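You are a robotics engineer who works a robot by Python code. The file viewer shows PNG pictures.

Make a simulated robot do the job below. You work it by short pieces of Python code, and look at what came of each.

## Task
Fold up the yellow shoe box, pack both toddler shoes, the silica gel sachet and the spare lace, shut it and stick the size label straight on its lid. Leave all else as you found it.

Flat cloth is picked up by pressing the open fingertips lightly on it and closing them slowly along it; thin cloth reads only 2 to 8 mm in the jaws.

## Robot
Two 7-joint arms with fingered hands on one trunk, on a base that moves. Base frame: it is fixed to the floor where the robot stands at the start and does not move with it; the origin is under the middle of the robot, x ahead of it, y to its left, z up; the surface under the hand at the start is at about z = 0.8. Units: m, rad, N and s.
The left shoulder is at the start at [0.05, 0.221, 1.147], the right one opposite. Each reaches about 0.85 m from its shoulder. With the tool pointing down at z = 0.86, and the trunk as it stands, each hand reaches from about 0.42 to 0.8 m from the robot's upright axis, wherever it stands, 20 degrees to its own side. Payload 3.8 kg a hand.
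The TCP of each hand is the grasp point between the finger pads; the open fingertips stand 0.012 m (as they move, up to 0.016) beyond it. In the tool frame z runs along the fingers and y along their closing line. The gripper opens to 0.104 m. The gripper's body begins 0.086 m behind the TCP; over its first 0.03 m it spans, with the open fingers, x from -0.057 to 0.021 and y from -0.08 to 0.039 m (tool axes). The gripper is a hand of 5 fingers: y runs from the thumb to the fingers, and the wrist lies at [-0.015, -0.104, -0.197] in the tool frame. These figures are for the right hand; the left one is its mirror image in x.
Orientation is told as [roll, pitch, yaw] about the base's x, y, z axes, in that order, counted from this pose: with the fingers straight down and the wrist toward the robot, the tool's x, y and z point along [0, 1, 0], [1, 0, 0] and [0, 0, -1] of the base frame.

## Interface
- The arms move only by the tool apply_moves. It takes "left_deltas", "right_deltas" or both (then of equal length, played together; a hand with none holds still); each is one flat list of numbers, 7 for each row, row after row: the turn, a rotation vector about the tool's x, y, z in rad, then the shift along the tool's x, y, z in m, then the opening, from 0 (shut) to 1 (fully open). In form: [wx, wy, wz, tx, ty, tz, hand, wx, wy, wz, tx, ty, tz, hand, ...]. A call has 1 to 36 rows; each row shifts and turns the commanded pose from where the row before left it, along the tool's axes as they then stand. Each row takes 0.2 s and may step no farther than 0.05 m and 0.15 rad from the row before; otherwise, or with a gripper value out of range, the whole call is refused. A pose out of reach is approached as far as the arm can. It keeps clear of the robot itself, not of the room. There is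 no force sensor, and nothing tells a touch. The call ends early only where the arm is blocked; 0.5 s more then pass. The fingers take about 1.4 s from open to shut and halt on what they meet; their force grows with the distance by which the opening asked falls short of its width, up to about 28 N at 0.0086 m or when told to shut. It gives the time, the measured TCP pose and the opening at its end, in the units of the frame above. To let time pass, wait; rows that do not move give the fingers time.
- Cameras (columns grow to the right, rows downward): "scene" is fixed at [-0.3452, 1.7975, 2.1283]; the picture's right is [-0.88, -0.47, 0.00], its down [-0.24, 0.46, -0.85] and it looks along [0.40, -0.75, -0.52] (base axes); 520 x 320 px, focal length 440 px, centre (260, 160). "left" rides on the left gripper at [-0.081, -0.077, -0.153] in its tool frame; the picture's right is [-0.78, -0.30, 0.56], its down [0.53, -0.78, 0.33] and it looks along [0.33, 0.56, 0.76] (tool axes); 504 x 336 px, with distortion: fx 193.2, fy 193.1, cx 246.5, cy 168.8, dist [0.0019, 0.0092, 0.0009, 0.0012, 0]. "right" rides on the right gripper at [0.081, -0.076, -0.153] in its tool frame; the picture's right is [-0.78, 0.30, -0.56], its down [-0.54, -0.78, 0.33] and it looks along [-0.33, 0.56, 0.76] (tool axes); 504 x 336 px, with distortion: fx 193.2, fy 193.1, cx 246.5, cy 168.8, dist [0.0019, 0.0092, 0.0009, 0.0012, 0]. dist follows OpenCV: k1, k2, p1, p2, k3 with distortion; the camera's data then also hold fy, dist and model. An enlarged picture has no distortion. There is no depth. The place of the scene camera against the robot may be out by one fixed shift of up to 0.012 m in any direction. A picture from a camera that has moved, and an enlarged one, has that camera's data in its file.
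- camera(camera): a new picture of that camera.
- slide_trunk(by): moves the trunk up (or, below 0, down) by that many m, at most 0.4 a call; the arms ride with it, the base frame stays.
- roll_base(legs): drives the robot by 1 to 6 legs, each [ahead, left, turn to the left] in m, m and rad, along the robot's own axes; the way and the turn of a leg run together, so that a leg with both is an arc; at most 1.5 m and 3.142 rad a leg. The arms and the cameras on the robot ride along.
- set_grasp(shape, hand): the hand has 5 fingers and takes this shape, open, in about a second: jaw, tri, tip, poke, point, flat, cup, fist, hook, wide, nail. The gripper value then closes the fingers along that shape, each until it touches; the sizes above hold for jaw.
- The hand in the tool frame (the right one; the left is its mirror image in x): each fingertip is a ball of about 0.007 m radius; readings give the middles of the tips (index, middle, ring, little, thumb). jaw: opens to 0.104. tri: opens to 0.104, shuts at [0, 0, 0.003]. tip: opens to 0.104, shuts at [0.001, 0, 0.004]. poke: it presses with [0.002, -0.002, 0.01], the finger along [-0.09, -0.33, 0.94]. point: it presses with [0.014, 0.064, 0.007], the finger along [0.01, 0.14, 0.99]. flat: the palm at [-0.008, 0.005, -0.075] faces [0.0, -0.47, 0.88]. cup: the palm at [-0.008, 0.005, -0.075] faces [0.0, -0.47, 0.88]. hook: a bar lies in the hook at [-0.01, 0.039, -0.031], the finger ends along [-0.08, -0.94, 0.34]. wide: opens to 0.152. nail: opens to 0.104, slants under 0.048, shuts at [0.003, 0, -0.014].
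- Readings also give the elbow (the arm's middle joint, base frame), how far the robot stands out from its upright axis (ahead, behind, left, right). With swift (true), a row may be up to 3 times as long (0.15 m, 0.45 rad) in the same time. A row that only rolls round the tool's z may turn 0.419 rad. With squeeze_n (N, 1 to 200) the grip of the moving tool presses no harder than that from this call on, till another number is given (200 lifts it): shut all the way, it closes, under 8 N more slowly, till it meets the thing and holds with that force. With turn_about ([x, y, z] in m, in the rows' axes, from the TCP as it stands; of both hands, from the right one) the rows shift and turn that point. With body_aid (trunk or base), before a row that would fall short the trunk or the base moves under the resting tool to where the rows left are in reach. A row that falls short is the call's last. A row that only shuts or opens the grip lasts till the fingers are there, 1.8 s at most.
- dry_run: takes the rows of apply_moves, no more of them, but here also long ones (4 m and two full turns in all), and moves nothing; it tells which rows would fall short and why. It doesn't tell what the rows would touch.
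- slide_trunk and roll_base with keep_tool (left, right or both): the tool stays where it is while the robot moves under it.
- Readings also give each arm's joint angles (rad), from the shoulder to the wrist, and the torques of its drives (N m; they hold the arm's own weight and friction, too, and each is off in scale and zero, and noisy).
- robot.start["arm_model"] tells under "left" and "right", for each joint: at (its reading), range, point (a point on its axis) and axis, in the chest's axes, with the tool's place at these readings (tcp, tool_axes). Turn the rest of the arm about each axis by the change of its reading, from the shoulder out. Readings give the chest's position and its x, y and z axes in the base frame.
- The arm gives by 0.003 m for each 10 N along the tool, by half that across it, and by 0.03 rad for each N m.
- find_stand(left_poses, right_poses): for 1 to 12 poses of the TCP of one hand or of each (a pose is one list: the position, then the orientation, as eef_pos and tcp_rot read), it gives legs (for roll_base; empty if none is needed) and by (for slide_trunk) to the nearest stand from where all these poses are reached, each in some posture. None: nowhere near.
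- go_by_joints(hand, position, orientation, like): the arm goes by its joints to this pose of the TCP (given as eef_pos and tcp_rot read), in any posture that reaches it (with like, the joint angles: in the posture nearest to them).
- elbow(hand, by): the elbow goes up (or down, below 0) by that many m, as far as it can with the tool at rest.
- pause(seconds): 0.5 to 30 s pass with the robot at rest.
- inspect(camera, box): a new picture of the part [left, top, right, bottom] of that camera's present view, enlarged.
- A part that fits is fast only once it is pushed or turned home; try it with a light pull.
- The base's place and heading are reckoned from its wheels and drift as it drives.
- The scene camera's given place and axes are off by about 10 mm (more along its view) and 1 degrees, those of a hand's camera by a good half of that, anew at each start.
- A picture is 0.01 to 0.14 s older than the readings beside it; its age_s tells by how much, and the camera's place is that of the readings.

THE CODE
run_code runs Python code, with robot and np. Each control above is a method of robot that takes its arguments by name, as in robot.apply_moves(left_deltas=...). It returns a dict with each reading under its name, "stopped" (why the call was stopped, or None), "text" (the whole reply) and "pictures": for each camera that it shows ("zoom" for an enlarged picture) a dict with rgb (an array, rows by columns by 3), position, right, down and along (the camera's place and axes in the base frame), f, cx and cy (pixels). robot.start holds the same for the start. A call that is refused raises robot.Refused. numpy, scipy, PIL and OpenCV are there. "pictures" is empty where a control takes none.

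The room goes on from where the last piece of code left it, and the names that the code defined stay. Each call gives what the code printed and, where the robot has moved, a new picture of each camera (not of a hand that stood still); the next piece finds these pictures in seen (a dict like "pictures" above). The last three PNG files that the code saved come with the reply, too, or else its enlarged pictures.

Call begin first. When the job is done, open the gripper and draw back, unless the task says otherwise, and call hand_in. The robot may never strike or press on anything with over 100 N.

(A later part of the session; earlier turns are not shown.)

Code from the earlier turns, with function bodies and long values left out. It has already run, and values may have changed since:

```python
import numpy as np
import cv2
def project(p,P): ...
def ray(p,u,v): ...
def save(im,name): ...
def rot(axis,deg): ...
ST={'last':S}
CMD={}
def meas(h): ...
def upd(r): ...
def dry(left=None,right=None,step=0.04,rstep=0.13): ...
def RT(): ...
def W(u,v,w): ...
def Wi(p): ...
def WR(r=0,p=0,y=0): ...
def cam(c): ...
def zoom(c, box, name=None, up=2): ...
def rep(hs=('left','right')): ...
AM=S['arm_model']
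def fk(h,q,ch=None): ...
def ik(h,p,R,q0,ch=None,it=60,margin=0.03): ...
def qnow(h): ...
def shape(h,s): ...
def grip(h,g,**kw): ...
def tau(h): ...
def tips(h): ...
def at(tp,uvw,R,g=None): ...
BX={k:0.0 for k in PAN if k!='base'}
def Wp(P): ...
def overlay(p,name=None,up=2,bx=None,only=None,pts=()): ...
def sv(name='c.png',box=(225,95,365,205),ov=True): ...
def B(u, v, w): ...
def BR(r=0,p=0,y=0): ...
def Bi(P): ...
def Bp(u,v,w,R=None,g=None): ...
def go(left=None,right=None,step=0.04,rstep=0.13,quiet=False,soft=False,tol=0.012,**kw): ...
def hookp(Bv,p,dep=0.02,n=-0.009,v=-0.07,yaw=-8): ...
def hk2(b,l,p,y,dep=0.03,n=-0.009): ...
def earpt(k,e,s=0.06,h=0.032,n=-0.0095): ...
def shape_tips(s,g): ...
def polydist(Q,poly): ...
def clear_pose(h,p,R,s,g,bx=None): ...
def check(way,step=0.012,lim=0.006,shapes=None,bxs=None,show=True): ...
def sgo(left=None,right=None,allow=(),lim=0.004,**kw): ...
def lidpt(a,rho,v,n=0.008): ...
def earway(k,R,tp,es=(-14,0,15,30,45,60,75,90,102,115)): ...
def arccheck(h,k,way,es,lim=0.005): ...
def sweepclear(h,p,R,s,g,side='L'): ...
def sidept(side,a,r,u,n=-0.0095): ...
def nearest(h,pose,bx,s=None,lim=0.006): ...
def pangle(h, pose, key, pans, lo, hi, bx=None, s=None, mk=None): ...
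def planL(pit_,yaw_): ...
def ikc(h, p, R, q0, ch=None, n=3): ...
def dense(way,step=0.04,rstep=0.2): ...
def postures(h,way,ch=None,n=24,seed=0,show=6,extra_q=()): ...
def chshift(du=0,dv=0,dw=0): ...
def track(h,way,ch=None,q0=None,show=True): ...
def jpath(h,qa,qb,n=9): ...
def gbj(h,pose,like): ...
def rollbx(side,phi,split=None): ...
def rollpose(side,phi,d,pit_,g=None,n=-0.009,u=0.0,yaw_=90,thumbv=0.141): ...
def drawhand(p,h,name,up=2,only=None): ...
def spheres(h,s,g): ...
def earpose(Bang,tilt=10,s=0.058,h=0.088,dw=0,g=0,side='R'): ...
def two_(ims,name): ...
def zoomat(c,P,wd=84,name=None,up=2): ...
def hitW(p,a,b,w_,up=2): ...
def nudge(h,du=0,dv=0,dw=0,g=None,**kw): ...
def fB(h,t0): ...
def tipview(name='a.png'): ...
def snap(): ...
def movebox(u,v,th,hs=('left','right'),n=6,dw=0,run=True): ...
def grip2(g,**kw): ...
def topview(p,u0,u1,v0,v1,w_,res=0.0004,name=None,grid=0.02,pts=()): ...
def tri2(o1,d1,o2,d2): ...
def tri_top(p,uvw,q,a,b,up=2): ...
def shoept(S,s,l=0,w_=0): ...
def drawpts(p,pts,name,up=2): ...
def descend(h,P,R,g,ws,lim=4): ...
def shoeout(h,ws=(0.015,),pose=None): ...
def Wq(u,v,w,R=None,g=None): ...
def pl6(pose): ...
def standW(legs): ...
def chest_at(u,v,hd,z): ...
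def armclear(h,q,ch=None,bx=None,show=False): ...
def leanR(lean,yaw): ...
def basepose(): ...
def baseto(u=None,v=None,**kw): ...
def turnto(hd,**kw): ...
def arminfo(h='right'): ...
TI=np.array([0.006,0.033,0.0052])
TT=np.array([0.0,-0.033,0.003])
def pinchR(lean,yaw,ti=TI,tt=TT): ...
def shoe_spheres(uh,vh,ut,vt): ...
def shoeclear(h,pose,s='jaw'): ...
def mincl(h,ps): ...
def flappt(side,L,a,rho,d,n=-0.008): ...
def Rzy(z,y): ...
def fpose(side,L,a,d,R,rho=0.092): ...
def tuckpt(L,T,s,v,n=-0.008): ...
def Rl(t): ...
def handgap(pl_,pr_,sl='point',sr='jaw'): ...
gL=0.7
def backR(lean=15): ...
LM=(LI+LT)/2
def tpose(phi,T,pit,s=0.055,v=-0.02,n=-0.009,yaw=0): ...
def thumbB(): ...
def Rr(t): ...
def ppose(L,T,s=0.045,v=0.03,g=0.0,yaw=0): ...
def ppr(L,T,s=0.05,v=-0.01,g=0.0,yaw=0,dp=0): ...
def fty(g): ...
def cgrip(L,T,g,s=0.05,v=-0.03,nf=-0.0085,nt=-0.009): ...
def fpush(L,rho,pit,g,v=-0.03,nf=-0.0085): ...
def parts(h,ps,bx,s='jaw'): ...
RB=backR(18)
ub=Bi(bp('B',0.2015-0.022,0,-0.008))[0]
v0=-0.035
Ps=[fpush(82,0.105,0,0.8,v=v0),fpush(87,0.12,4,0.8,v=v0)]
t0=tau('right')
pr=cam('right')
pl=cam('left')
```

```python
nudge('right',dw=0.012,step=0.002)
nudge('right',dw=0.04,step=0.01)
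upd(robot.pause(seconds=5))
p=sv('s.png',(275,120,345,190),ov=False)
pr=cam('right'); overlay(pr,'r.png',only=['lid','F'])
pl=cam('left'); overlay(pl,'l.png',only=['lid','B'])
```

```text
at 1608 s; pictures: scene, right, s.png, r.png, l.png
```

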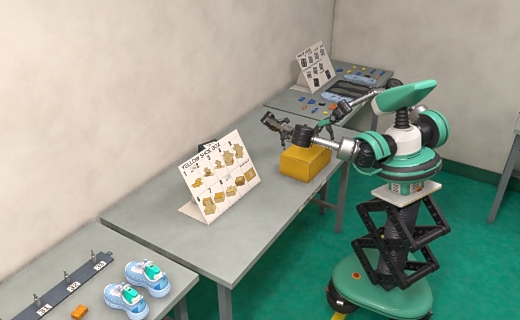

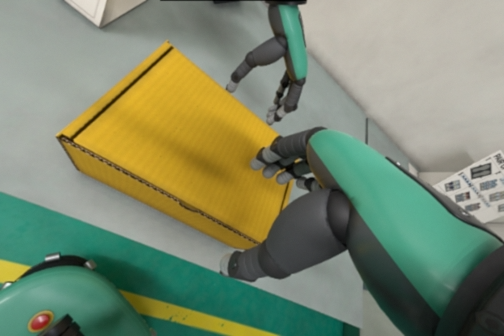

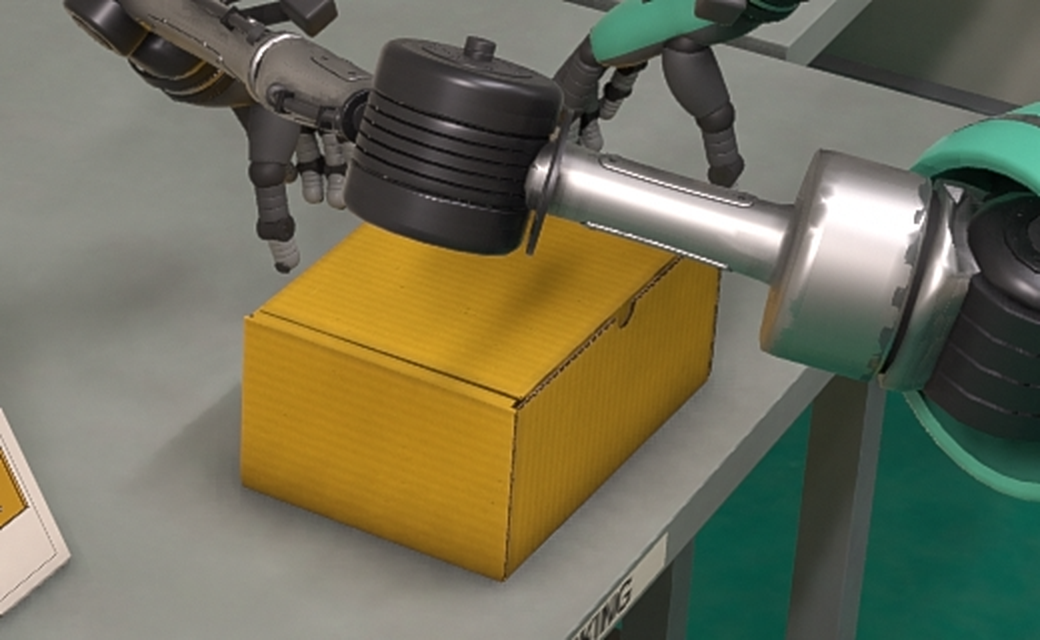

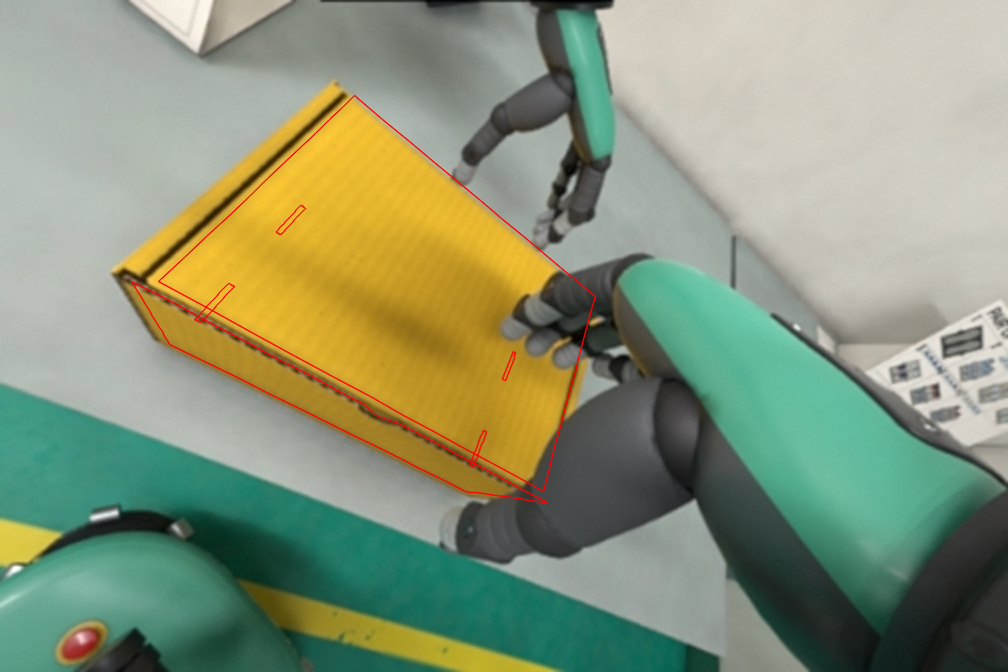

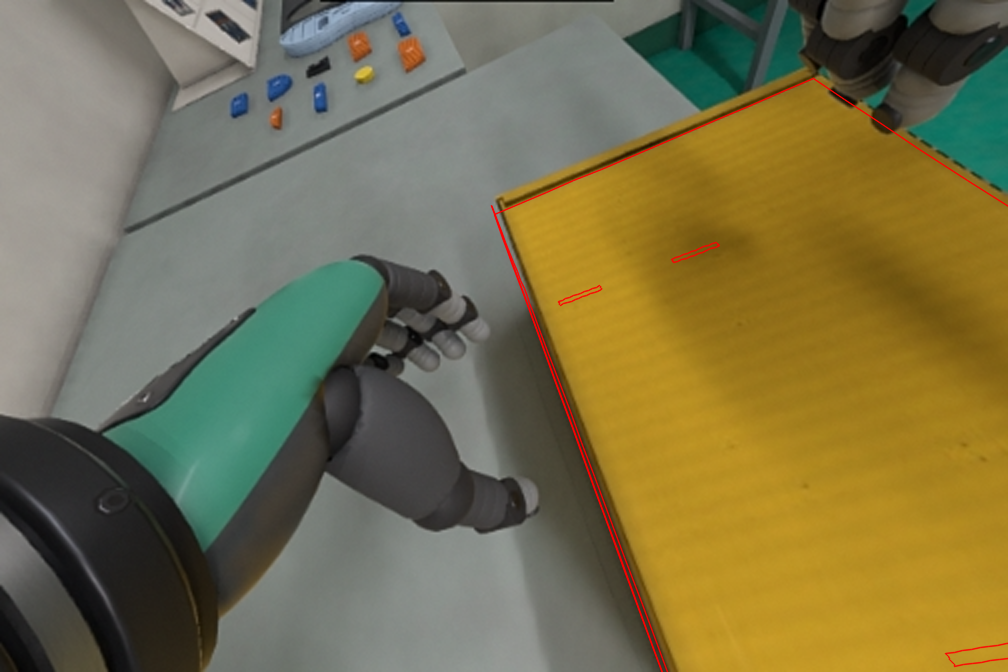

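```python
wayL=[at(LM,B(ub+0.03,-0.0,0.15),RB,gL),at(LM,B(ub+0.03,0.10,0.19),RB,gL),Bp(0.05,0.16,0.22,BR(-10,0,-70),gL),Bp(0.04,0.14,0.24,BR(0,0,-30),gL)]
check(dict(left=wayL)); track('left',[(CMD['left'][0],CMD['left'][1],gL)]+wayL); dry(left=wayL)
print(basepose())
```

```text
check(32): clear
err 0.000 margins [0.08 0.18 1.53 0.44 0.17 0.42 1.95] at [ 0  0  2 12  0  5  5] of 13 end [-0.13  1.5   0.83  2.08  1.53 -1.43  0.35]
every row is in reach
left fingertips at the last pose, as now bent (base frame): [[0.494, 0.024, 1.036], [0.504, 0.039, 1.036], [0.515, 0.052, 1.04], [0.523, 0.063, 1.053], [0.427, 0.08, 1.037]]
(np.float64(-0.5509837138029856), np.float64(0.012230014781289864), np.float64(-24.724762418001912))
at 1608 s; pictures: scene
```

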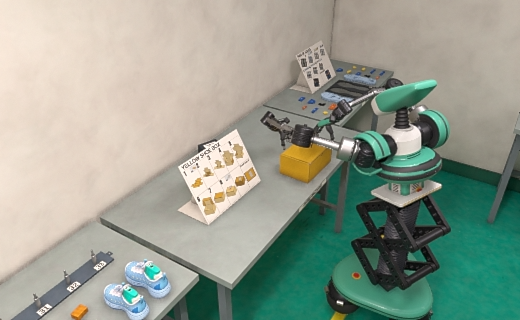

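```python
sgo(right=Bp(-0.06,-0.10,0.24,BR(0,0,10),0.8))
sgo(left=wayL)
arminfo('left'); arminfo('right')
p=zoomat('left',(0.44,0.2,0.06),120,'zl.png')
p=sv('s.png',(180,90,340,200),ov=False)
```

```text
check(8): clear
right W [-0.0897 -0.0796  0.239 ] rpy [-0.1 -0.1  8.3] gap 0.0846 jaw err mm [ 0.8  1.9 -1. ] deg [-0.1 -0.1 -0.1] q [ 2.17  0.3  -1.5   1.79  1.44 -1.29  0.99]
check(32): clear
left W [0.0163 0.155  0.2408] rpy [ -0.1  -0.1 -31.2] gap 0.0709 jaw err mm [ 0.4 -0.7  0.8] deg [-0.2 -0.   0.4] q [-0.3   1.52  1.03  2.07  1.55 -1.44  0.36]
left arm clear 0.221 to sL; elbow [-0.259  0.441  0.283] [-0.258  0.439  0.282] q [-0.3   1.52  1.03  2.07  1.55 -1.44  0.36]
right arm clear 0.230 to lid; elbow [-0.368 -0.385  0.393] [-0.367 -0.384  0.396] q [ 2.17  0.3  -1.5   1.79  1.44 -1.29  0.99]
at 1612 s; pictures: scene, right, left, zl.png, s.png
```

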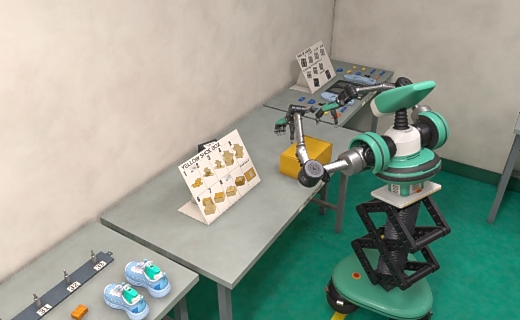

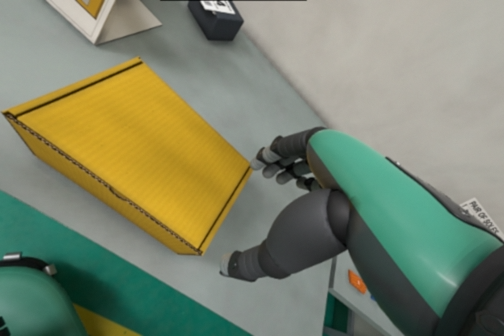

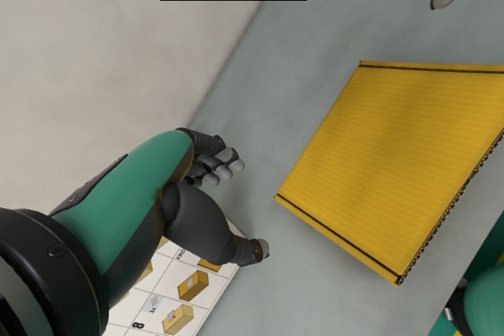

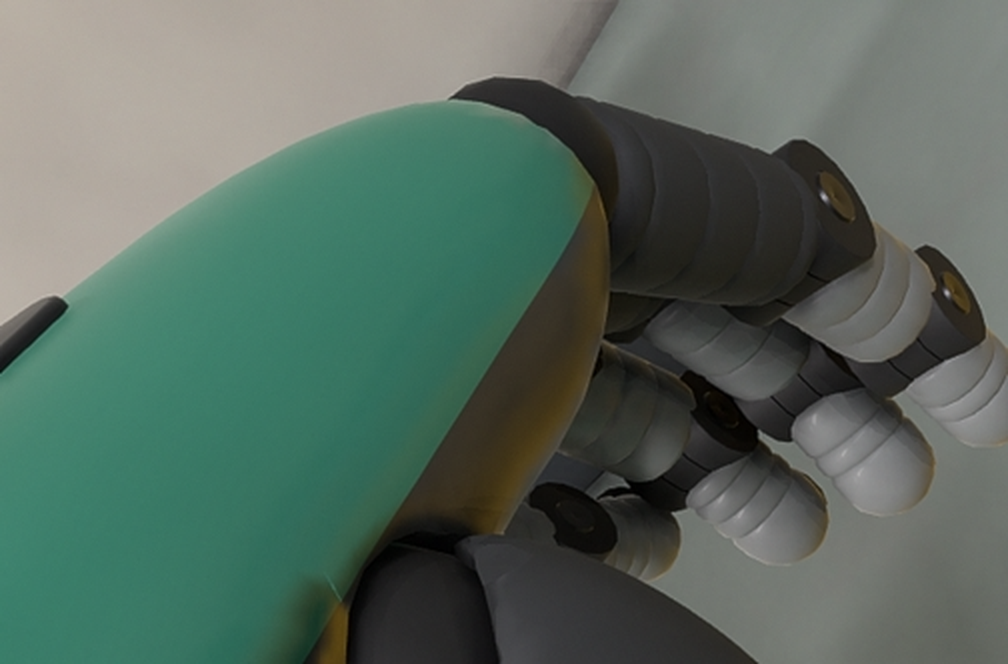

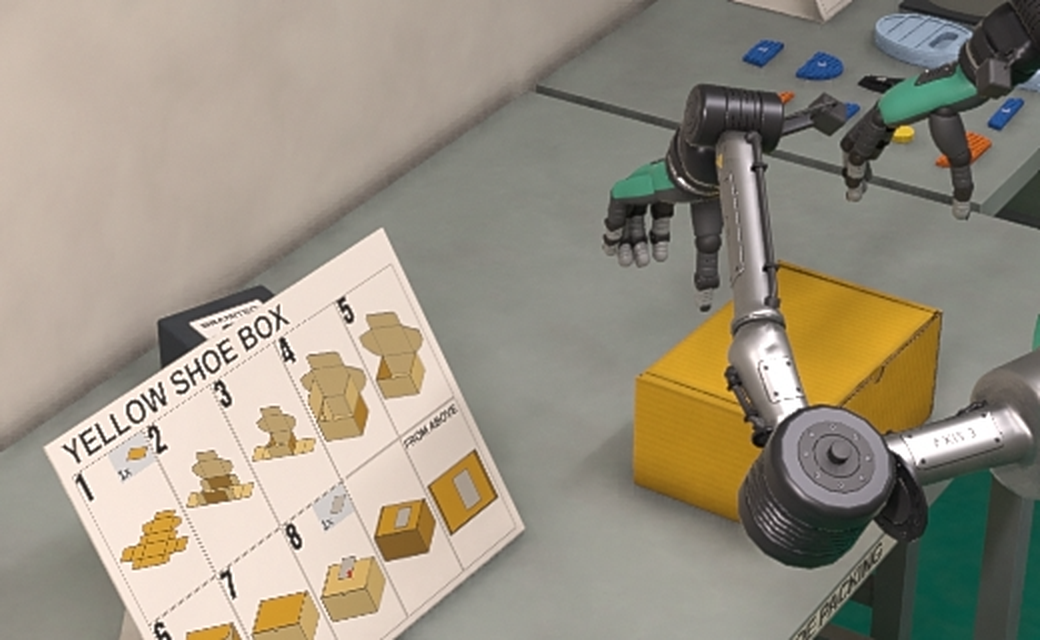

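```python
print(np.round(AM['right']['range'],2))
turnto(35); print(basepose())
baseto(-0.42,-0.06); print(basepose())
rep(['left','right'])
CAMP={'right':np.array([0.081,-0.076,-0.153]),'left':np.array([-0.081,-0.077,-0.153])}
def lookpose(h,tg,dist,R,g=1.0,off=(0,0,0)):
    d=np.array(off,float)-CAMP[h]; d=R@d/np.linalg.norm(d)
    return (W(*tg)-d*dist-R@np.array(off,float),R,g)
Pk=lookpose('right',(0.42,0.21,0.07),0.17,WR(0,-35,45),off=(0.03,0,0))
print(Wi(Pk[0]), Wi(Pk[0]+Pk[1]@CAMP['right']))
check(dict(right=Pk),lim=0.03); track('right',[(CMD['right'][0],CMD['right'][1],1),Pk]); dry(right=Pk)
```

```text
[[-1.15  2.97]
 [-0.4   2.57]
 [-2.57  2.57]
 [ 0.03  2.51]
 [-2.86  2.86]
 [-2.01  2.01]
 [-3.    3.  ]]
chest W [-0.5291  0.0307  0.2918] pitch 12.4 base W [-0.554  0.012] hd 35.5 [-0.169, 0.287] [0.537, 0.362, 0.578, 0.346]
(np.float64(-0.55428318605038), np.float64(0.01211389893967574), np.float64(35.49310185024761))
chest W [-0.3889 -0.0427  0.2921] pitch 12.5 base W [-0.416 -0.064] hd 35.6 [-0.169, 0.287] [0.538, 0.393, 0.578, 0.336]
(np.float64(-0.41621969237178247), np.float64(-0.06381601422542563), np.float64(35.550397629760695))
left W [-0.2614  0.5062  0.2403] rpy [-0.1  0.1 29. ] gap 0.0709 jaw err mm [0. 0. 0.] deg [0. 0. 0.] q [-0.3   1.51  1.03  2.07  1.55 -1.44  0.35]
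right W [-0.1048  0.2982  0.239 ] rpy [-0.1  0.  68.8] gap 0.0846 jaw err mm [0. 0. 0.] deg [0. 0. 0.] q [ 2.17  0.3  -1.5   1.79  1.44 -1.29  0.99]
[0.30568191 0.12202821 0.14793946] [0.14233123 0.07322883 0.22967791]
check(38): clear
err 0.000 margins [0.81 0.71 1.07 0.47 1.43 0.7  2.01] at [0 0 3 6 0 0 1] of 13 end [ 1.5   1.16 -1.32  1.77  0.56 -0.53  0.96]
every row is in reach
right fingertips at the last pose, as now bent (base frame): [[0.773, 0.036, 0.973], [0.785, 0.023, 0.973], [0.794, 0.01, 0.977], [0.797, -0.008, 0.988], [0.717, -0.022, 0.918]]
at 1617 s; pictures: scene, right, left
```

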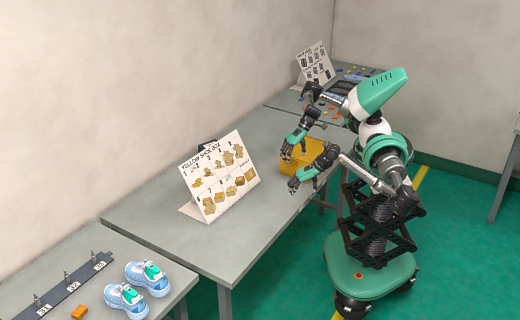

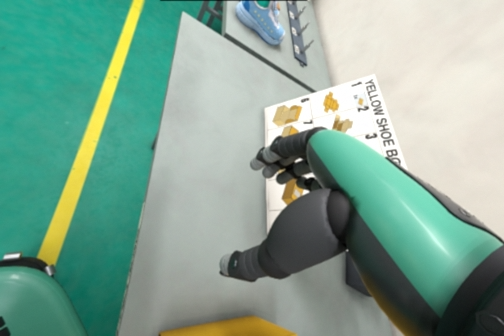

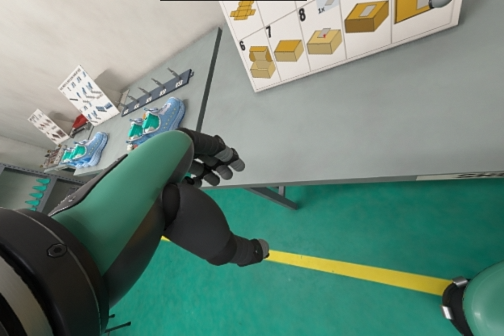

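```python
via=Wq(0.05,0.08,0.25,WR(0,-20,50),1.0)
sgo(right=[via,Pk],lim=0.02)
arminfo('right')
D1=zoomat('right',(0.43,0.21,0.06),130,'d1.png')
```

```text
check(47): clear
right W [0.3014 0.1223 0.1492] rpy [ -0.2 -35.   45.2] gap 0.0985 jaw err mm [-4.2  0.3  1.3] deg [-0.1 -0.1  0.1] q [ 1.75  1.17 -1.63  1.77  0.5  -0.49  1.12]
right arm clear 0.112 to sR; elbow [ 0.033 -0.326  0.28 ] [ 0.034 -0.328  0.278] q [ 1.75  1.17 -1.63  1.77  0.5  -0.49  1.12]
at 1621 s; pictures: scene, right, d1.png
```

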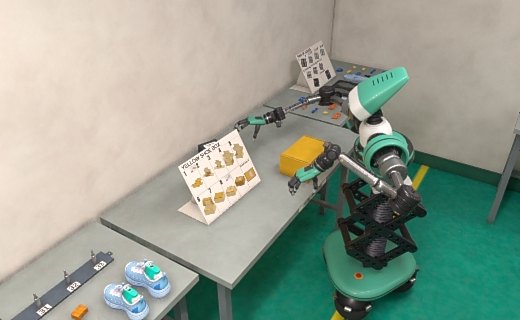

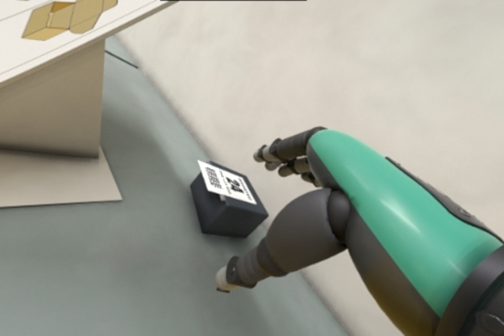

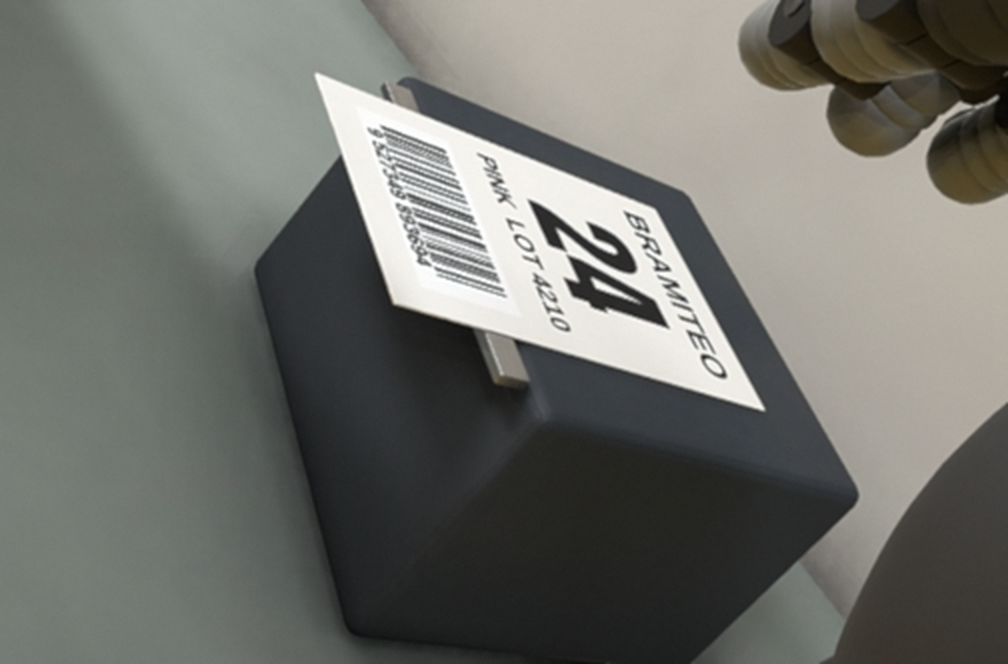

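```python
D1=zoomat('right',(0.43,0.21,0.06),130,'d1.png')
Pk2=lookpose('right',(0.42,0.21,0.07),0.13,WR(0,-25,85),off=(0.03,0,0))
print(Wi(Pk2[0]), Wi(Pk2[0]+Pk2[1]@CAMP['right']))
track('right',[(CMD['right'][0],CMD['right'][1],1),Pk2]); r=dry(right=Pk2)
if 'every row' in r['text']:
    sgo(right=Pk2,lim=0.02); upd(robot.pause(seconds=0.5))
    D2=zoomat('right',(0.43,0.21,0.06),150,'d2.png')
```

```text
[0.40435339 0.11362436 0.14768962] [ 0.31202284 -0.01234785  0.25423572]
err 0.030 margins [0.98 0.84 0.64 0.03 0.58 0.73 1.59] at [1 4 1 4 3 4 4] of 5 end [ 1.76  0.44 -1.2   0.06  2.27 -1.27 -1.41]
right hand would fall short: row 6 (row 6: the arm is stretched; short by 0.012 m and 0.087 rad; the last pose is in reach with the trunk moved by -0.1 m; with body_aid the robot looks for a place from which the rows are in reach)
right fingertips at the last pose, as now bent (base frame): [[0.846, 0.043, 0.971], [0.863, 0.041, 0.97], [0.88, 0.038, 0.974], [0.893, 0.025, 0.99], [0.836, -0.064, 0.921]]
at 1621 s; pictures: scene, d1.png
```

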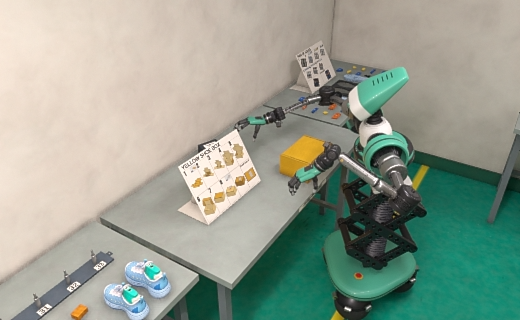

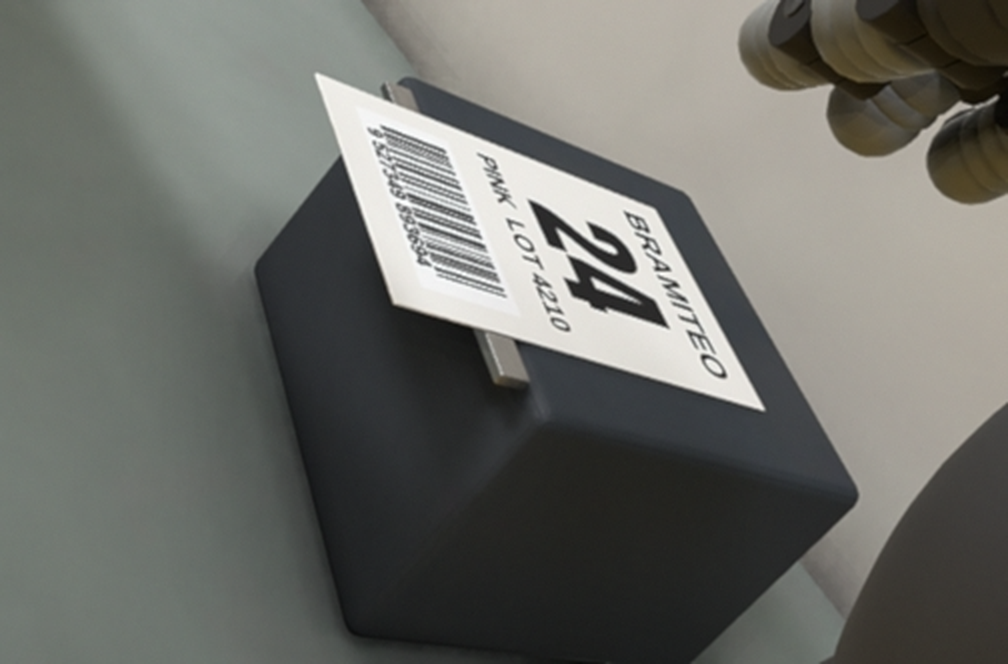

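```python
Pk2=lookpose('right',(0.42,0.21,0.07),0.14,WR(0,-52,85),off=(0.03,0,0))
print(Wi(Pk2[0]), Wi(Pk2[0]+Pk2[1]@CAMP['right']), Wi(Pk2[0]+Pk2[1]@np.array([-0.015,-0.104,-0.197])))
track('right',[(CMD['right'][0],CMD['right'][1],1),Pk2]); r=dry(right=Pk2)
if 'every row' in r['text']:
    sgo(right=Pk2,lim=0.015); upd(robot.pause(seconds=0.5))
    D2=zoomat('right',(0.43,0.21,0.06),150,'d2.png')
```

```text
[0.39853655 0.07995893 0.09694001] [ 0.30325875 -0.07970053  0.1312474 ] [ 0.3943691  -0.13978094  0.1362722 ]
err 0.028 margins [0.99 0.95 0.38 0.05 2.09 0.66 1.71] at [2 4 4 4 4 4 4] of 5 end [ 1.54  0.54 -2.19  0.09  0.77  1.35  1.3 ]
right hand would fall short: row 6 (row 6: the arm is stretched; short by 0.009 m and 0.052 rad; the last pose is in reach with the trunk moved by -0.15 m; with body_aid the robot looks for a place from which the rows are in reach)
right fingertips at the last pose, as now bent (base frame): [[0.836, -0.006, 0.942], [0.853, -0.007, 0.942], [0.869, -0.013, 0.945], [0.882, -0.031, 0.954], [0.831, -0.08, 0.849]]
at 1621 s; pictures: scene
```

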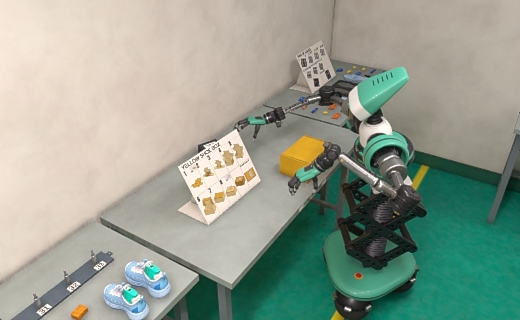

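```python
Pk2=lookpose('right',(0.42,0.21,0.07),0.14,WR(0,-50,72),off=(0.03,0,0))
print(Wi(Pk2[0]), Wi(Pk2[0]+Pk2[1]@CAMP['right']), Wi(Pk2[0]+Pk2[1]@np.array([-0.015,-0.104,-0.197])))
track('right',[(CMD['right'][0],CMD['right'][1],1),Pk2]); r=dry(right=Pk2)
if 'every row' in r['text']:
    sgo(right=Pk2,lim=0.015); upd(robot.pause(seconds=0.5))
    D2=zoomat('right',(0.43,0.21,0.06),150,'d2.png')
```

```text
[0.37014906 0.08909042 0.10150998] [ 0.24179915 -0.04380847  0.14163711] [ 0.31712316 -0.12264754  0.14847052]
err 0.000 margins [1.24 1.38 0.76 0.76 2.32 1.33 1.9 ] at [2 1 2 0 1 3 0] of 4 end [ 1.64  1.   -1.8   1.01  0.48  0.68  1.09]
every row is in reach
right fingertips at the last pose, as now bent (base frame): [[0.818, 0.006, 0.946], [0.834, 0.0, 0.945], [0.848, -0.008, 0.948], [0.856, -0.029, 0.958], [0.794, -0.068, 0.855]]
check(8): clear
right W [0.3666 0.0895 0.103 ] rpy [  0.1 -50.1  71.9] gap 0.0985 jaw err mm [-3.5  0.4  1.5] deg [ 0.1 -0.  -0. ] q [ 1.62  1.02 -1.74  1.06  0.43  0.65  1.11]
at 1623 s; pictures: scene, right, d2.png
```

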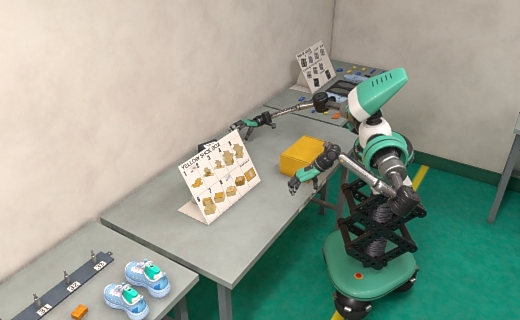

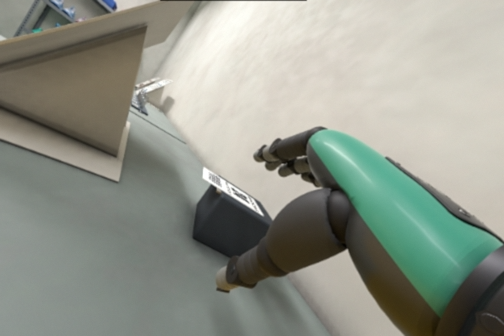

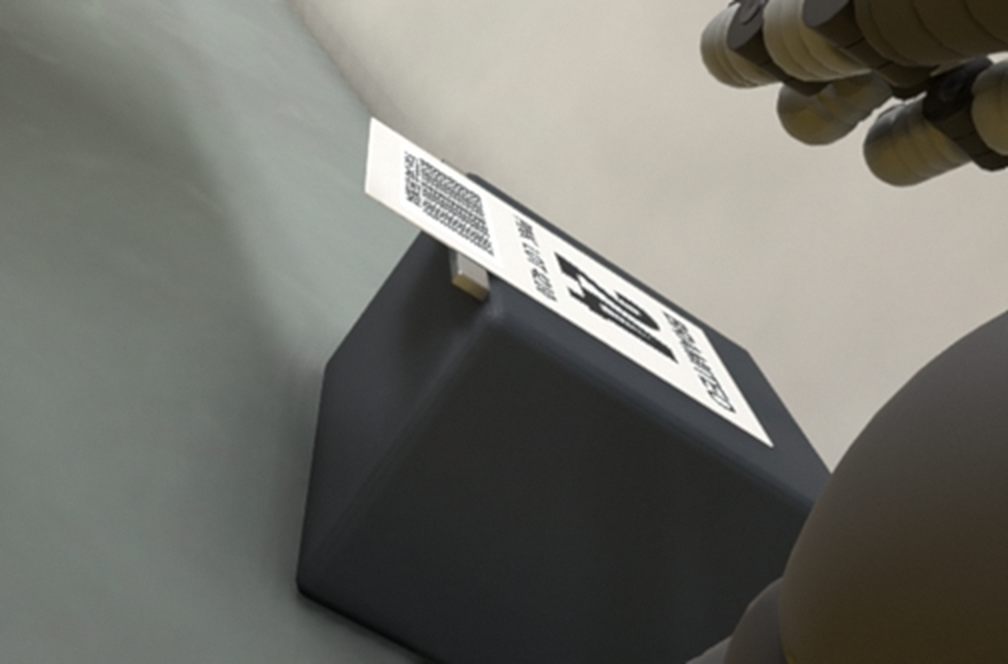

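```python
def t2(p,a,q,b,up=2):
    P,e=tri2(*ray(p,(a[0]+0.5)/up-0.5,(a[1]+0.5)/up-0.5),*ray(q,(b[0]+0.5)/up-0.5,(b[1]+0.5)/up-0.5)); return P,e
pts={'NL':((315,72),(372,117)),'NR':((393,304),(364,191)),'FR':((765,410),(773,446)),'barR_front_top':((496,377),(453,276)),'base_NR':((350,632),(298,588)),'base_NL':((256,272),(326,365)),'top_NR':((542,415),(497,313)),'top_FL':((686,192),(748,352))}
LP={}
for k,(a,b) in pts.items():
    LP[k],e=t2(D1,a,D2,b); print(k,LP[k].round(4),round(e*1000,1))
a_=LP['FR']-LP['NR']; s_=LP['NL']-LP['NR']; print('len',np.linalg.norm(a_),np.degrees(np.arctan2(a_[1],a_[0])),'wid',np.linalg.norm(s_),np.degrees(np.arctan2(s_[1],s_[0])))
print('bar along',(LP['barR_front_top']-LP['NR'])@a_/np.linalg.norm(a_),'block along',(LP['top_NR']-LP['NR'])@a_/np.linalg.norm(a_),(LP['base_NR']-LP['NR'])@a_/np.linalg.norm(a_))
pr=cam('right'); print('card foot',hitW(pr,119,182,0,up=1),hitW(pr,130,122,0,up=1))
```

```text
NL [0.4031 0.2784 0.0765] 0.3
NR [0.3745 0.207  0.0764] 0.5
FR [0.4809 0.1654 0.0767] 0.1
barR_front_top [0.393 0.188 0.074] 0.0
base_NR [0.3988 0.176  0.0025] 0.2
base_NL [0.4383 0.2808 0.0047] 0.6
top_NR [0.3998 0.1774 0.0738] 0.8
top_FL [0.5414 0.2458 0.0748] 0.2
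len 0.11425490041549392 -21.38186007023537 wid 0.07684918251974479 68.16702374859236
bar along 0.024139211693244754 block along 0.03433700159461341 0.033751216422620134
card foot [0.30077844 0.26689642 0.        ] [0.31421835 0.71107416 0.        ]
at 1623 s; pictures: none, as the robot has not moved
```

```python
for s in ('jaw','tri','tip'):
    try:
        n_,C_,r_=spheres('right',s,0.0)
        print(s,[(k,np.round(C_[n_==k][[0,-1]],3).tolist()) for k in dict.fromkeys(n_.tolist())])
    except Exception as e: print(s,e)
print(TI,TT)
```

```text
jaw [('wrist', [[-0.015, -0.104, -0.197], [-0.015, -0.064, -0.145]]), ('cam', [[0.085, -0.083, -0.162], [0.07, -0.085, -0.165]]), ('palm', [[0.002, -0.04, -0.118], [-0.047, 0.015, -0.087]]), ('idx', [[0.008, 0.026, -0.08], [0.006, 0.007, 0.004]]), ('mid', [[-0.011, 0.028, -0.078], [-0.011, 0.007, 0.004]]), ('ring', [[-0.03, 0.024, -0.081], [-0.028, 0.007, 0.0]]), ('lit', [[-0.047, 0.015, -0.087], [-0.043, 0.009, -0.014]]), ('thumb', [[0.002, -0.019, -0.08], [0.0, -0.007, 0.003]])]
tri [('wrist', [[-0.015, -0.104, -0.197], [-0.015, -0.064, -0.145]]), ('cam', [[0.085, -0.083, -0.162], [0.07, -0.085, -0.165]]), ('palm', [[0.002, -0.04, -0.118], [-0.047, 0.015, -0.087]]), ('idx', [[0.008, 0.026, -0.08], [0.004, -0.006, -0.055]]), ('mid', [[-0.011, 0.028, -0.078], [-0.01, -0.005, -0.05]]), ('ring', [[-0.03, 0.024, -0.081], [-0.025, -0.008, -0.057]]), ('lit', [[-0.047, 0.015, -0.087], [-0.037, -0.009, -0.063]]), ('thumb', [[0.002, -0.019, -0.08], [0.02, 0.021, -0.019]])]
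tip [('wrist', [[-0.015, -0.104, -0.197], [-0.015, -0.064, -0.145]]), ('cam', [[0.085, -0.083, -0.162], [0.07, -0.085, -0.165]]), ('palm', [[0.002, -0.04, -0.118], [-0.047, 0.015, -0.087]]), ('idx', [[0.008, 0.026, -0.08], [0.0, 0.007, 0.003]]), ('mid', [[-0.011, 0.028, -0.078], [-0.01, -0.005, -0.05]]), ('ring', [[-0.03, 0.024, -0.081], [-0.025, -0.008, -0.057]]), ('lit', [[-0.047, 0.015, -0.087], [-0.037, -0.009, -0.063]]), ('thumb', [[0.002, -0.019, -0.08], [0.0, -0.007, 0.003]])]
[0.006  0.033  0.0052] [ 0.    -0.033  0.003]
at 1623 s; pictures: none, as the robot has not moved
```

```python
LA=np.radians(-21.6); la=np.array([np.cos(LA),np.sin(LA),0]); ls=np.array([-np.sin(LA),np.cos(LA),0]); L0=(LP['NL']+LP['NR'])/2; L0[2]=0.076
def LQ(a,s,w=0): return L0+a*la+s*ls+np.array([0,0,w])
def Rtop(hd,down=0):
    c,s=np.cos(np.radians(hd)),np.sin(np.radians(hd)); z=np.array([c,s,0.]); y=np.array([0,0,-1.]); R=np.c_[np.cross(y,z),y,z]
    return RT()@rot(np.array([-s,c,0]),down)@R
OFF=38
RP=Rtop(np.degrees(LA)+OFF)
TT0=np.array([0,0,0.003])
Ppin=at(TT0,LQ(0.0115,-0.008),RP,0.3)
Ppre=at(TT0+np.array([0,0,0.05]),LQ(0.0115,-0.008),RP,0.3)
Pup=at(TT0+np.array([0,0,0.07]),LQ(0.0115,-0.05,0.08),RP,0.3)
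for P in (Ppin,Ppre,Pup): print(Wi(P[0]).round(3),'wrist',Wi(P[0]+P[1]@np.array([-0.015,-0.104,-0.197])).round(3),nearest('right',P,BX,'jaw',0.06))
res=postures('right',[Pup,Ppre,Ppin],n=30)
for x in res[:4]: print(armclear('right',x[2]),armclear('right',x[3]))
```

```text
[0.394 0.23  0.076] wrist [0.2   0.189 0.18 ] [('ring', 'table', 26), ('idx', 'table', 27), ('mid', 'table', 25), ('palm', 'table', 36), ('lit', 'table', 31), ('wrist', 'card', 28)]
[0.346 0.216 0.076] wrist [0.153 0.175 0.18 ] [('ring', 'table', 26), ('idx', 'table', 27), ('mid', 'table', 25), ('palm', 'table', 36), ('lit', 'table', 31), ('wrist', 'card', 38), ('palm', 'card', 45)]
[0.311 0.171 0.156] wrist [0.118 0.13  0.26 ] []
err 0.000 margin 0.60 j6 [ 1.34  0.61 -1.02  1.57  0.36 -1.41 -2.04] -> [ 1.43  0.3  -1.13  0.85  0.34 -0.99 -2.1 ] elbow [ 0.05 -0.18  0.19]
err 0.000 margin 0.54 j6 [ 1.08  0.4  -0.61  1.57  0.09 -1.47 -2.31] -> [ 1.32  0.23 -0.84  0.85  0.14 -1.02 -2.23] elbow [ 0.01 -0.15  0.12]
err 0.000 margin 0.45 j5 [ 2.05  0.65 -1.99  1.57 -2.33  1.12  1.55] -> [ 1.75  0.32 -1.88  0.85 -2.32  0.84  1.33] elbow [ 0.06 -0.18  0.34]
err 0.000 margin 0.33 j5 [ 1.71  0.71 -1.52  1.57 -2.53  1.28  1.35] -> [ 1.7   0.33 -1.77  0.85 -2.39  0.87  1.29] elbow [ 0.06 -0.19  0.26]
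err 0.000 margin 0.19 j5 [ 0.89 -0.2  -0.01  1.57  2.67  1.36  0.27] -> [ 1.16 -0.18  0.11  0.85  2.58  0.93  0.45] elbow [-0.1  -0.04  0.08]
err 0.071 margin 0.03 j2 [-1.02  2.51  1.06  1.57  0.86 -1.07 -1.55] -> [-1.12  2.54  0.97  1.34  0.85 -0.7  -1.62] elbow [ 0.05 -0.18  0.35]
(0.02582424623870469, 'sR', array([ 0.04528087, -0.18245737,  0.18566777])) (0.002882963104105782, 'lid', array([ 0.0260485 , -0.09047917,  0.19264513]))
(-0.035506006415409165, 'sR', array([ 0.00909059, -0.14835665,  0.12190501])) (-0.021311065038009683, 'lid', array([ 0.01211313, -0.0813106 ,  0.16857391]))
(0.09894004237437752, 'card', array([ 0.05702849, -0.18484948,  0.33514566])) (0.02548346538513785, 'card', array([ 0.03886127, -0.08665366,  0.26135194]))
(0.09650423317293527, 'sR', array([ 0.06156966, -0.19442728,  0.26410981])) (0.025489733105725304, 'card', array([ 0.03907413, -0.08955591,  0.25118263]))
at 1623 s; pictures: none, as the robot has not moved
```

```python
Pa=Wq(0.26,-0.10,0.30,WR(0,-55,25),1.0)
sgo(right=[Wq(0.34,0.04,0.18,WR(0,-50,62),1.0),Pa],lim=0.02)
arminfo('right')
Pb=Wq(0.27,-0.10,0.27,Rtop(16),1.0)
res=postures('right',[Pb,Pup,Ppre,Ppin],n=20,extra_q=[[2.05,0.65,-1.99,1.57,0.81,-1.12,-1.59]])
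```

```text
check(26): clear
right W [ 0.2564 -0.0998  0.2997] rpy [ -0.1 -55.1  25.1] gap 0.0985 jaw err mm [-3.6  0.2 -0.3] deg [-0.  -0.1 -0. ] q [-0.62  1.17  1.12  2.35  0.38 -0.68  1.03]
right arm clear 0.108 to sR; elbow [-0.116 -0.46   0.214] [-0.114 -0.459  0.216] q [-0.62  1.17  1.12  2.35  0.38 -0.68  1.03]
err 0.000 margin 0.28 j4 [ 2.07  1.63 -1.54  2.24  0.99 -1.28 -2.16] -> [ 1.57  0.34 -1.48  0.85  0.56 -0.93 -1.95] elbow [-0.05 -0.43  0.29]
err 0.000 margin 0.28 j4 [ 0.33  1.32  0.3   2.24  0.88 -1.46 -2.29] -> [ 1.41  0.3  -1.09  0.85  0.31 -0.99 -2.11] elbow [-0.04 -0.41  0.22]
err 0.000 margin 0.25 j5 [ 0.37  1.29  0.27  2.24 -2.28  1.48  0.83] -> [ 1.69  0.34 -1.74  0.85 -2.41  0.87  1.29] elbow [-0.03 -0.41  0.22]
err 0.000 margin 0.12 j2 [ 1.07 -0.28  0.58  2.24  2.7   1.85 -0.58] -> [ 1.16 -0.17  0.11  0.85  2.58  0.93  0.45] elbow [-0.08 -0.01  0.12]
err 0.071 margin 0.03 j2 [-0.5   1.5   1.05  2.24  0.98 -1.31 -2.18] -> [-1.12  2.54  0.96  1.34  0.85 -0.7  -1.62] elbow [-0.05 -0.43  0.28]
err 0.054 margin 0.03 j7 [ 1.03 -0.21  0.54  2.24 -0.38 -1.88  2.63] -> [ 1.23 -0.37  0.72  0.95 -0.64 -0.78  2.97] elbow [-0.07 -0.03  0.1 ]
at 1627 s; pictures: scene, right
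```

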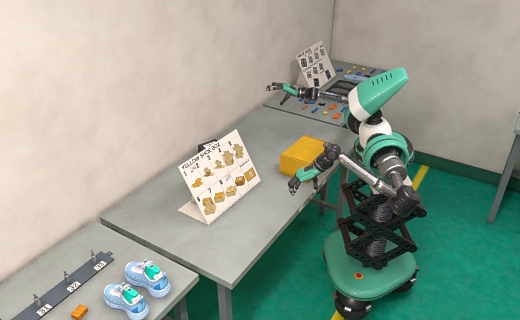

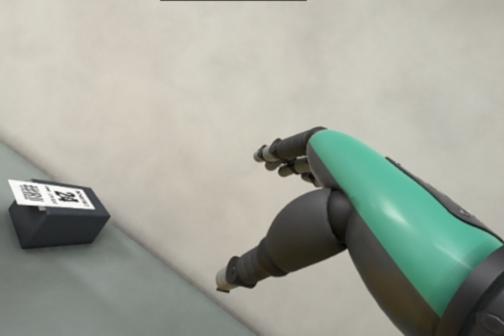

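```python
Pb=Wq(0.30,-0.03,0.25,Rtop(16),1.0)
q_,e_=ik('right',Pb[0],Pb[1],np.array([2.15,1.3,-1.75,2.1,0.95,-1.2,-1.9])); print(q_.round(2),e_,armclear('right',q_))
# joint-linear path preview
qa=qnow('right')
for t in np.linspace(0,1,9):
    q=qa*(1-t)+q_*t; p_,R_,_,_=fk('right',q); c=armclear('right',q); print(round(t,2),Wi(p_).round(3),round(c[0],3),c[1],c[2].round(2),nearest('right',(p_,R_,1.0),BX,'jaw',0.08))
```

```text
[ 2.17  1.37 -1.76  2.07  0.9  -1.24 -2.  ] 2.887862522360112e-05 (0.108438273010886, 'sR', array([-0.00039077, -0.37838533,  0.31037831]))
0.0 [ 0.256 -0.1    0.3  ] 0.108 sR [-0.12 -0.46  0.21] []
0.12 [ 0.262 -0.07   0.271] 0.108 sR [-0.09 -0.44  0.2 ] []
0.25 [ 0.261 -0.034  0.253] 0.108 sR [-0.06 -0.42  0.19] []
0.38 [ 0.258 -0.003  0.244] 0.108 sR [-0.03 -0.4   0.2 ] []
0.5 [0.257 0.019 0.241] 0.108 sR [-0.01 -0.38  0.22] []
0.62 [0.261 0.026 0.243] 0.108 sR [ 0.   -0.37  0.24] []
0.75 [0.271 0.02  0.247] 0.108 sR [ 0.01 -0.37  0.27] []
0.88 [0.285 0.001 0.25 ] 0.108 sR [ 0.01 -0.37  0.29] []
1.0 [ 0.3  -0.03  0.25] 0.108 sR [-0.   -0.38  0.31] []
at 1627 s; pictures: none, as the robot has not moved
```

```python
gbj('right',Pb,q_)
shape('right','tri')
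for g in (0.3,0.1,0.0):
    grip('right',g,squeeze_n=10); upd(robot.pause(seconds=0.5)); print(g,np.round(ST['last']['right_fingertips'],4).tolist(),ST['last'].get('right_gripper_gap'))
pr=zoom('right',(190,120,400,300),'z.png')
grip('right',0.3); rep(['right']); arminfo('right')
```

```text
code308:1: UserWarning: Gimbal lock detected. Setting third angle to zero since it is not possible to uniquely determine all angles.
  gbj('right',Pb,q_)
[]
right W [ 0.2995 -0.029   0.2527] rpy [-153.3   90.    42.8] gap 0.0985 jaw err mm [0. 0. 0.] deg [0. 0. 0.] q [ 1.98  1.37 -1.58  2.07  0.88 -1.26 -2.01]
0.3 [[0.0088, 0.0211, 0.0043], [-0.0095, 0.0231, 0.0037], [-0.0251, -0.0073, -0.0547], [-0.0358, -0.0066, -0.0604], [0.0003, -0.0234, 0.0029]] None
0.1 [[0.0083, 0.0117, 0.0032], [-0.0089, 0.0123, 0.0028], [-0.0251, -0.0073, -0.0547], [-0.0357, -0.0078, -0.0619], [0.0, -0.0126, 0.0024]] None
0.0 [[0.0082, 0.0051, 0.0035], [-0.0091, 0.0036, 0.0035], [-0.0252, -0.0072, -0.0607], [-0.0358, -0.0082, -0.066], [0.0007, -0.0021, 0.0021]] None
right W [ 0.3    -0.0291  0.2501] rpy [  -6.8   89.9 -171. ] gap 0.0318 tri err mm [ 0.5 -0.1 -2.6] deg [-0.   0.1 -0.3] q [ 1.97  1.37 -1.58  2.07  0.87 -1.26 -2.01]
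right arm clear 0.115 to sR; elbow [ 0.002 -0.377  0.308] [ 0.002 -0.378  0.307] q [ 1.97  1.37 -1.58  2.07  0.87 -1.26 -2.01]
at 1641 s; pictures: scene, right, z.png
```

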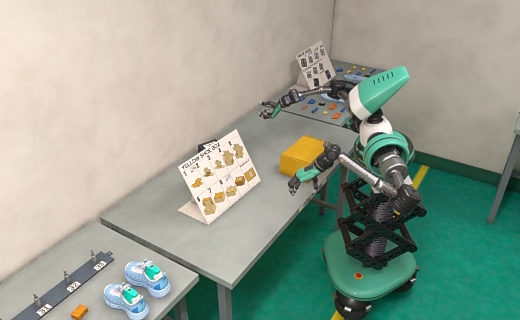

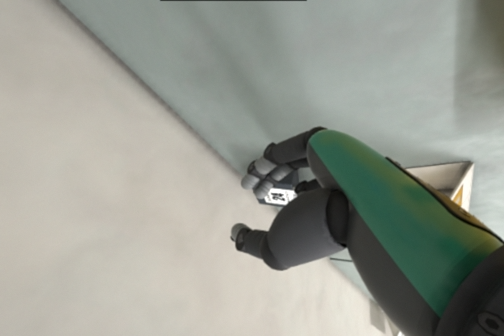

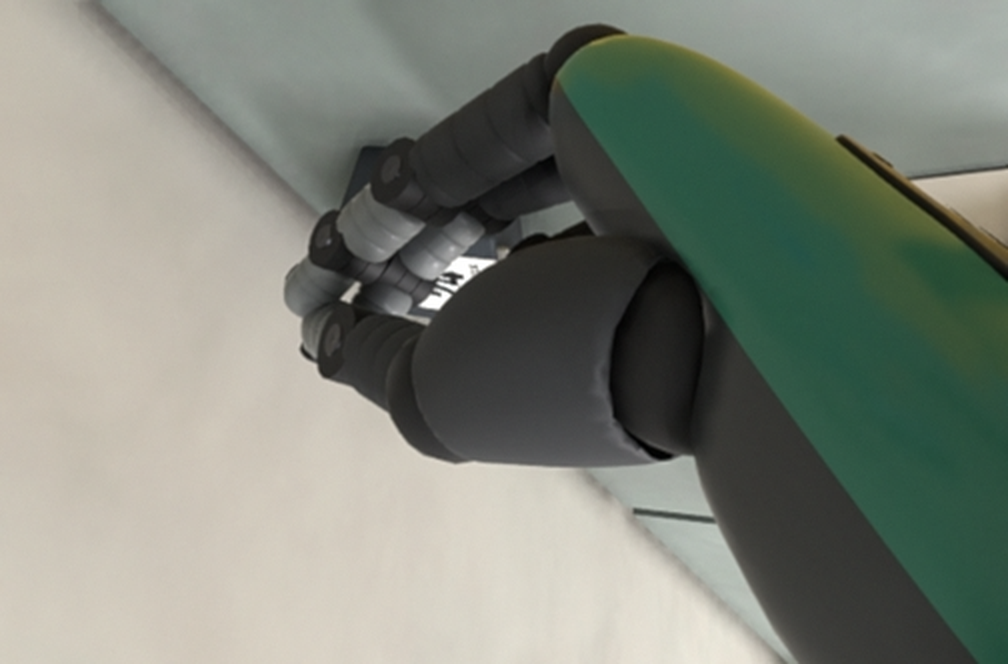

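```python
JS={'right':'jaw','left':'jaw'}
print(check(dict(right=[Pup]),shapes=JS,lim=0.03))
dry(right=[Pup,Ppre,Ppin])
go(right=[Pup]); arminfo('right')
```

```text
check(19): clear
{}
every row is in reach
right fingertips at the last pose, as now bent (base frame): [[0.851, 0.095, 0.85], [0.847, 0.113, 0.85], [0.785, 0.115, 0.88], [0.777, 0.125, 0.881], [0.848, 0.104, 0.897]]
right W [0.3112 0.1693 0.1544] rpy [  27.7   89.9 -136.1] gap 0.0319 tri err mm [ 0.1 -2.1 -1.6] deg [-0.1  0.1 -0.2] q [ 1.78  0.7  -1.66  1.56  0.66 -1.23 -1.72]
right arm clear 0.099 to lid; elbow [ 0.06  -0.194  0.289] [ 0.061 -0.192  0.287] q [ 1.78  0.7  -1.66  1.56  0.66 -1.23 -1.72]
at 1642 s; pictures: scene, right
```

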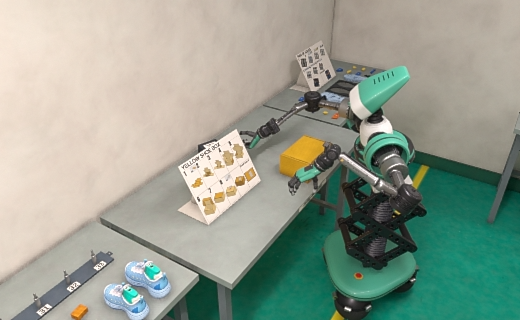

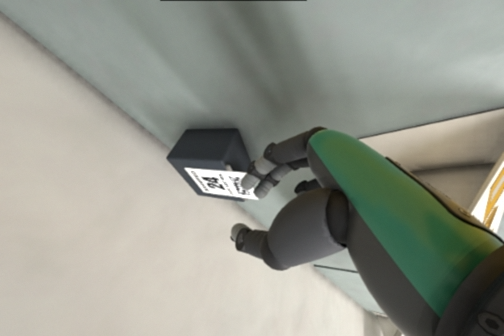

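```python
LLEN,LWID=0.1143,0.0762
def labpoly(o=None,a=None,s=None):
    o=L0 if o is None else o; a=la if a is None else a; s=ls if s is None else s
    return [o-s*LWID/2,o+s*LWID/2,o+s*LWID/2+a*LLEN,o-s*LWID/2+a*LLEN]
def drawpoly(p,polys,name,up=2,pts=(),rot180=False):
    im=cv2.resize(np.ascontiguousarray(p['rgb']),None,fx=up,fy=up,interpolation=cv2.INTER_CUBIC)
    for poly in polys:
        P=np.array(list(poly)+[poly[0]])
        for a,b in zip(P[:-1],P[1:]):
            uv=(project(p,Wp(a+(b-a)*np.linspace(0,1,12)[:,None]))+0.5)*up-0.5
            for c,d in zip(uv[:-1],uv[1:]):
                if np.all(np.abs([c,d])<5000): cv2.line(im,tuple(np.round(c).astype(int).tolist()),tuple(np.round(d).astype(int).tolist()),(255,0,0),1,cv2.LINE_AA)
    for P in pts:
        c=(project(p,Wp(P))+0.5)*up-0.5
        if np.all(np.abs(c)<5000): cv2.circle(im,tuple(np.round(c).astype(int).tolist()),3,(0,255,255),-1)
    save(im,name); return im
Pmid=at(TT0+np.array([0,0,0.055]),LQ(0.0115,-0.02,0.035),RP,0.3)
go(right=[Pmid]); arminfo('right')
if Wi(ST['last']['right_elbow'])[2]>0.23:
    go(right=[Ppre],step=0.02); arminfo('right')
upd(robot.pause(seconds=0.5))
Z=zoom('right',(130,130,330,263)); drawpoly(Z,[labpoly()],'z.png',pts=tips('right'))
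```

```text
right W [0.3373 0.2029 0.1097] rpy [  34.    89.9 -129.9] gap 0.0319 tri err mm [ 0.8 -0.6 -1.3] deg [-0.1  0.1 -0.2] q [ 1.72  0.56 -1.67  1.32  0.63 -1.12 -1.74]
right arm clear 0.050 to card; elbow [ 0.058 -0.152  0.265] [ 0.057 -0.151  0.264] q [ 1.72  0.56 -1.67  1.32  0.63 -1.12 -1.74]
right W [0.3453 0.2166 0.0734] rpy [  30.8   90.  -133. ] gap 0.0319 tri err mm [-0.5  0.5 -2.6] deg [-0.   0.  -0.2] q [ 1.66  0.48 -1.69  1.19  0.59 -1.04 -1.72]
right arm clear 0.032 to card; elbow [ 0.052 -0.131  0.247] [ 0.052 -0.128  0.245] q [ 1.66  0.48 -1.69  1.19  0.59 -1.04 -1.72]
at 1645 s; pictures: scene, right, z.png
```

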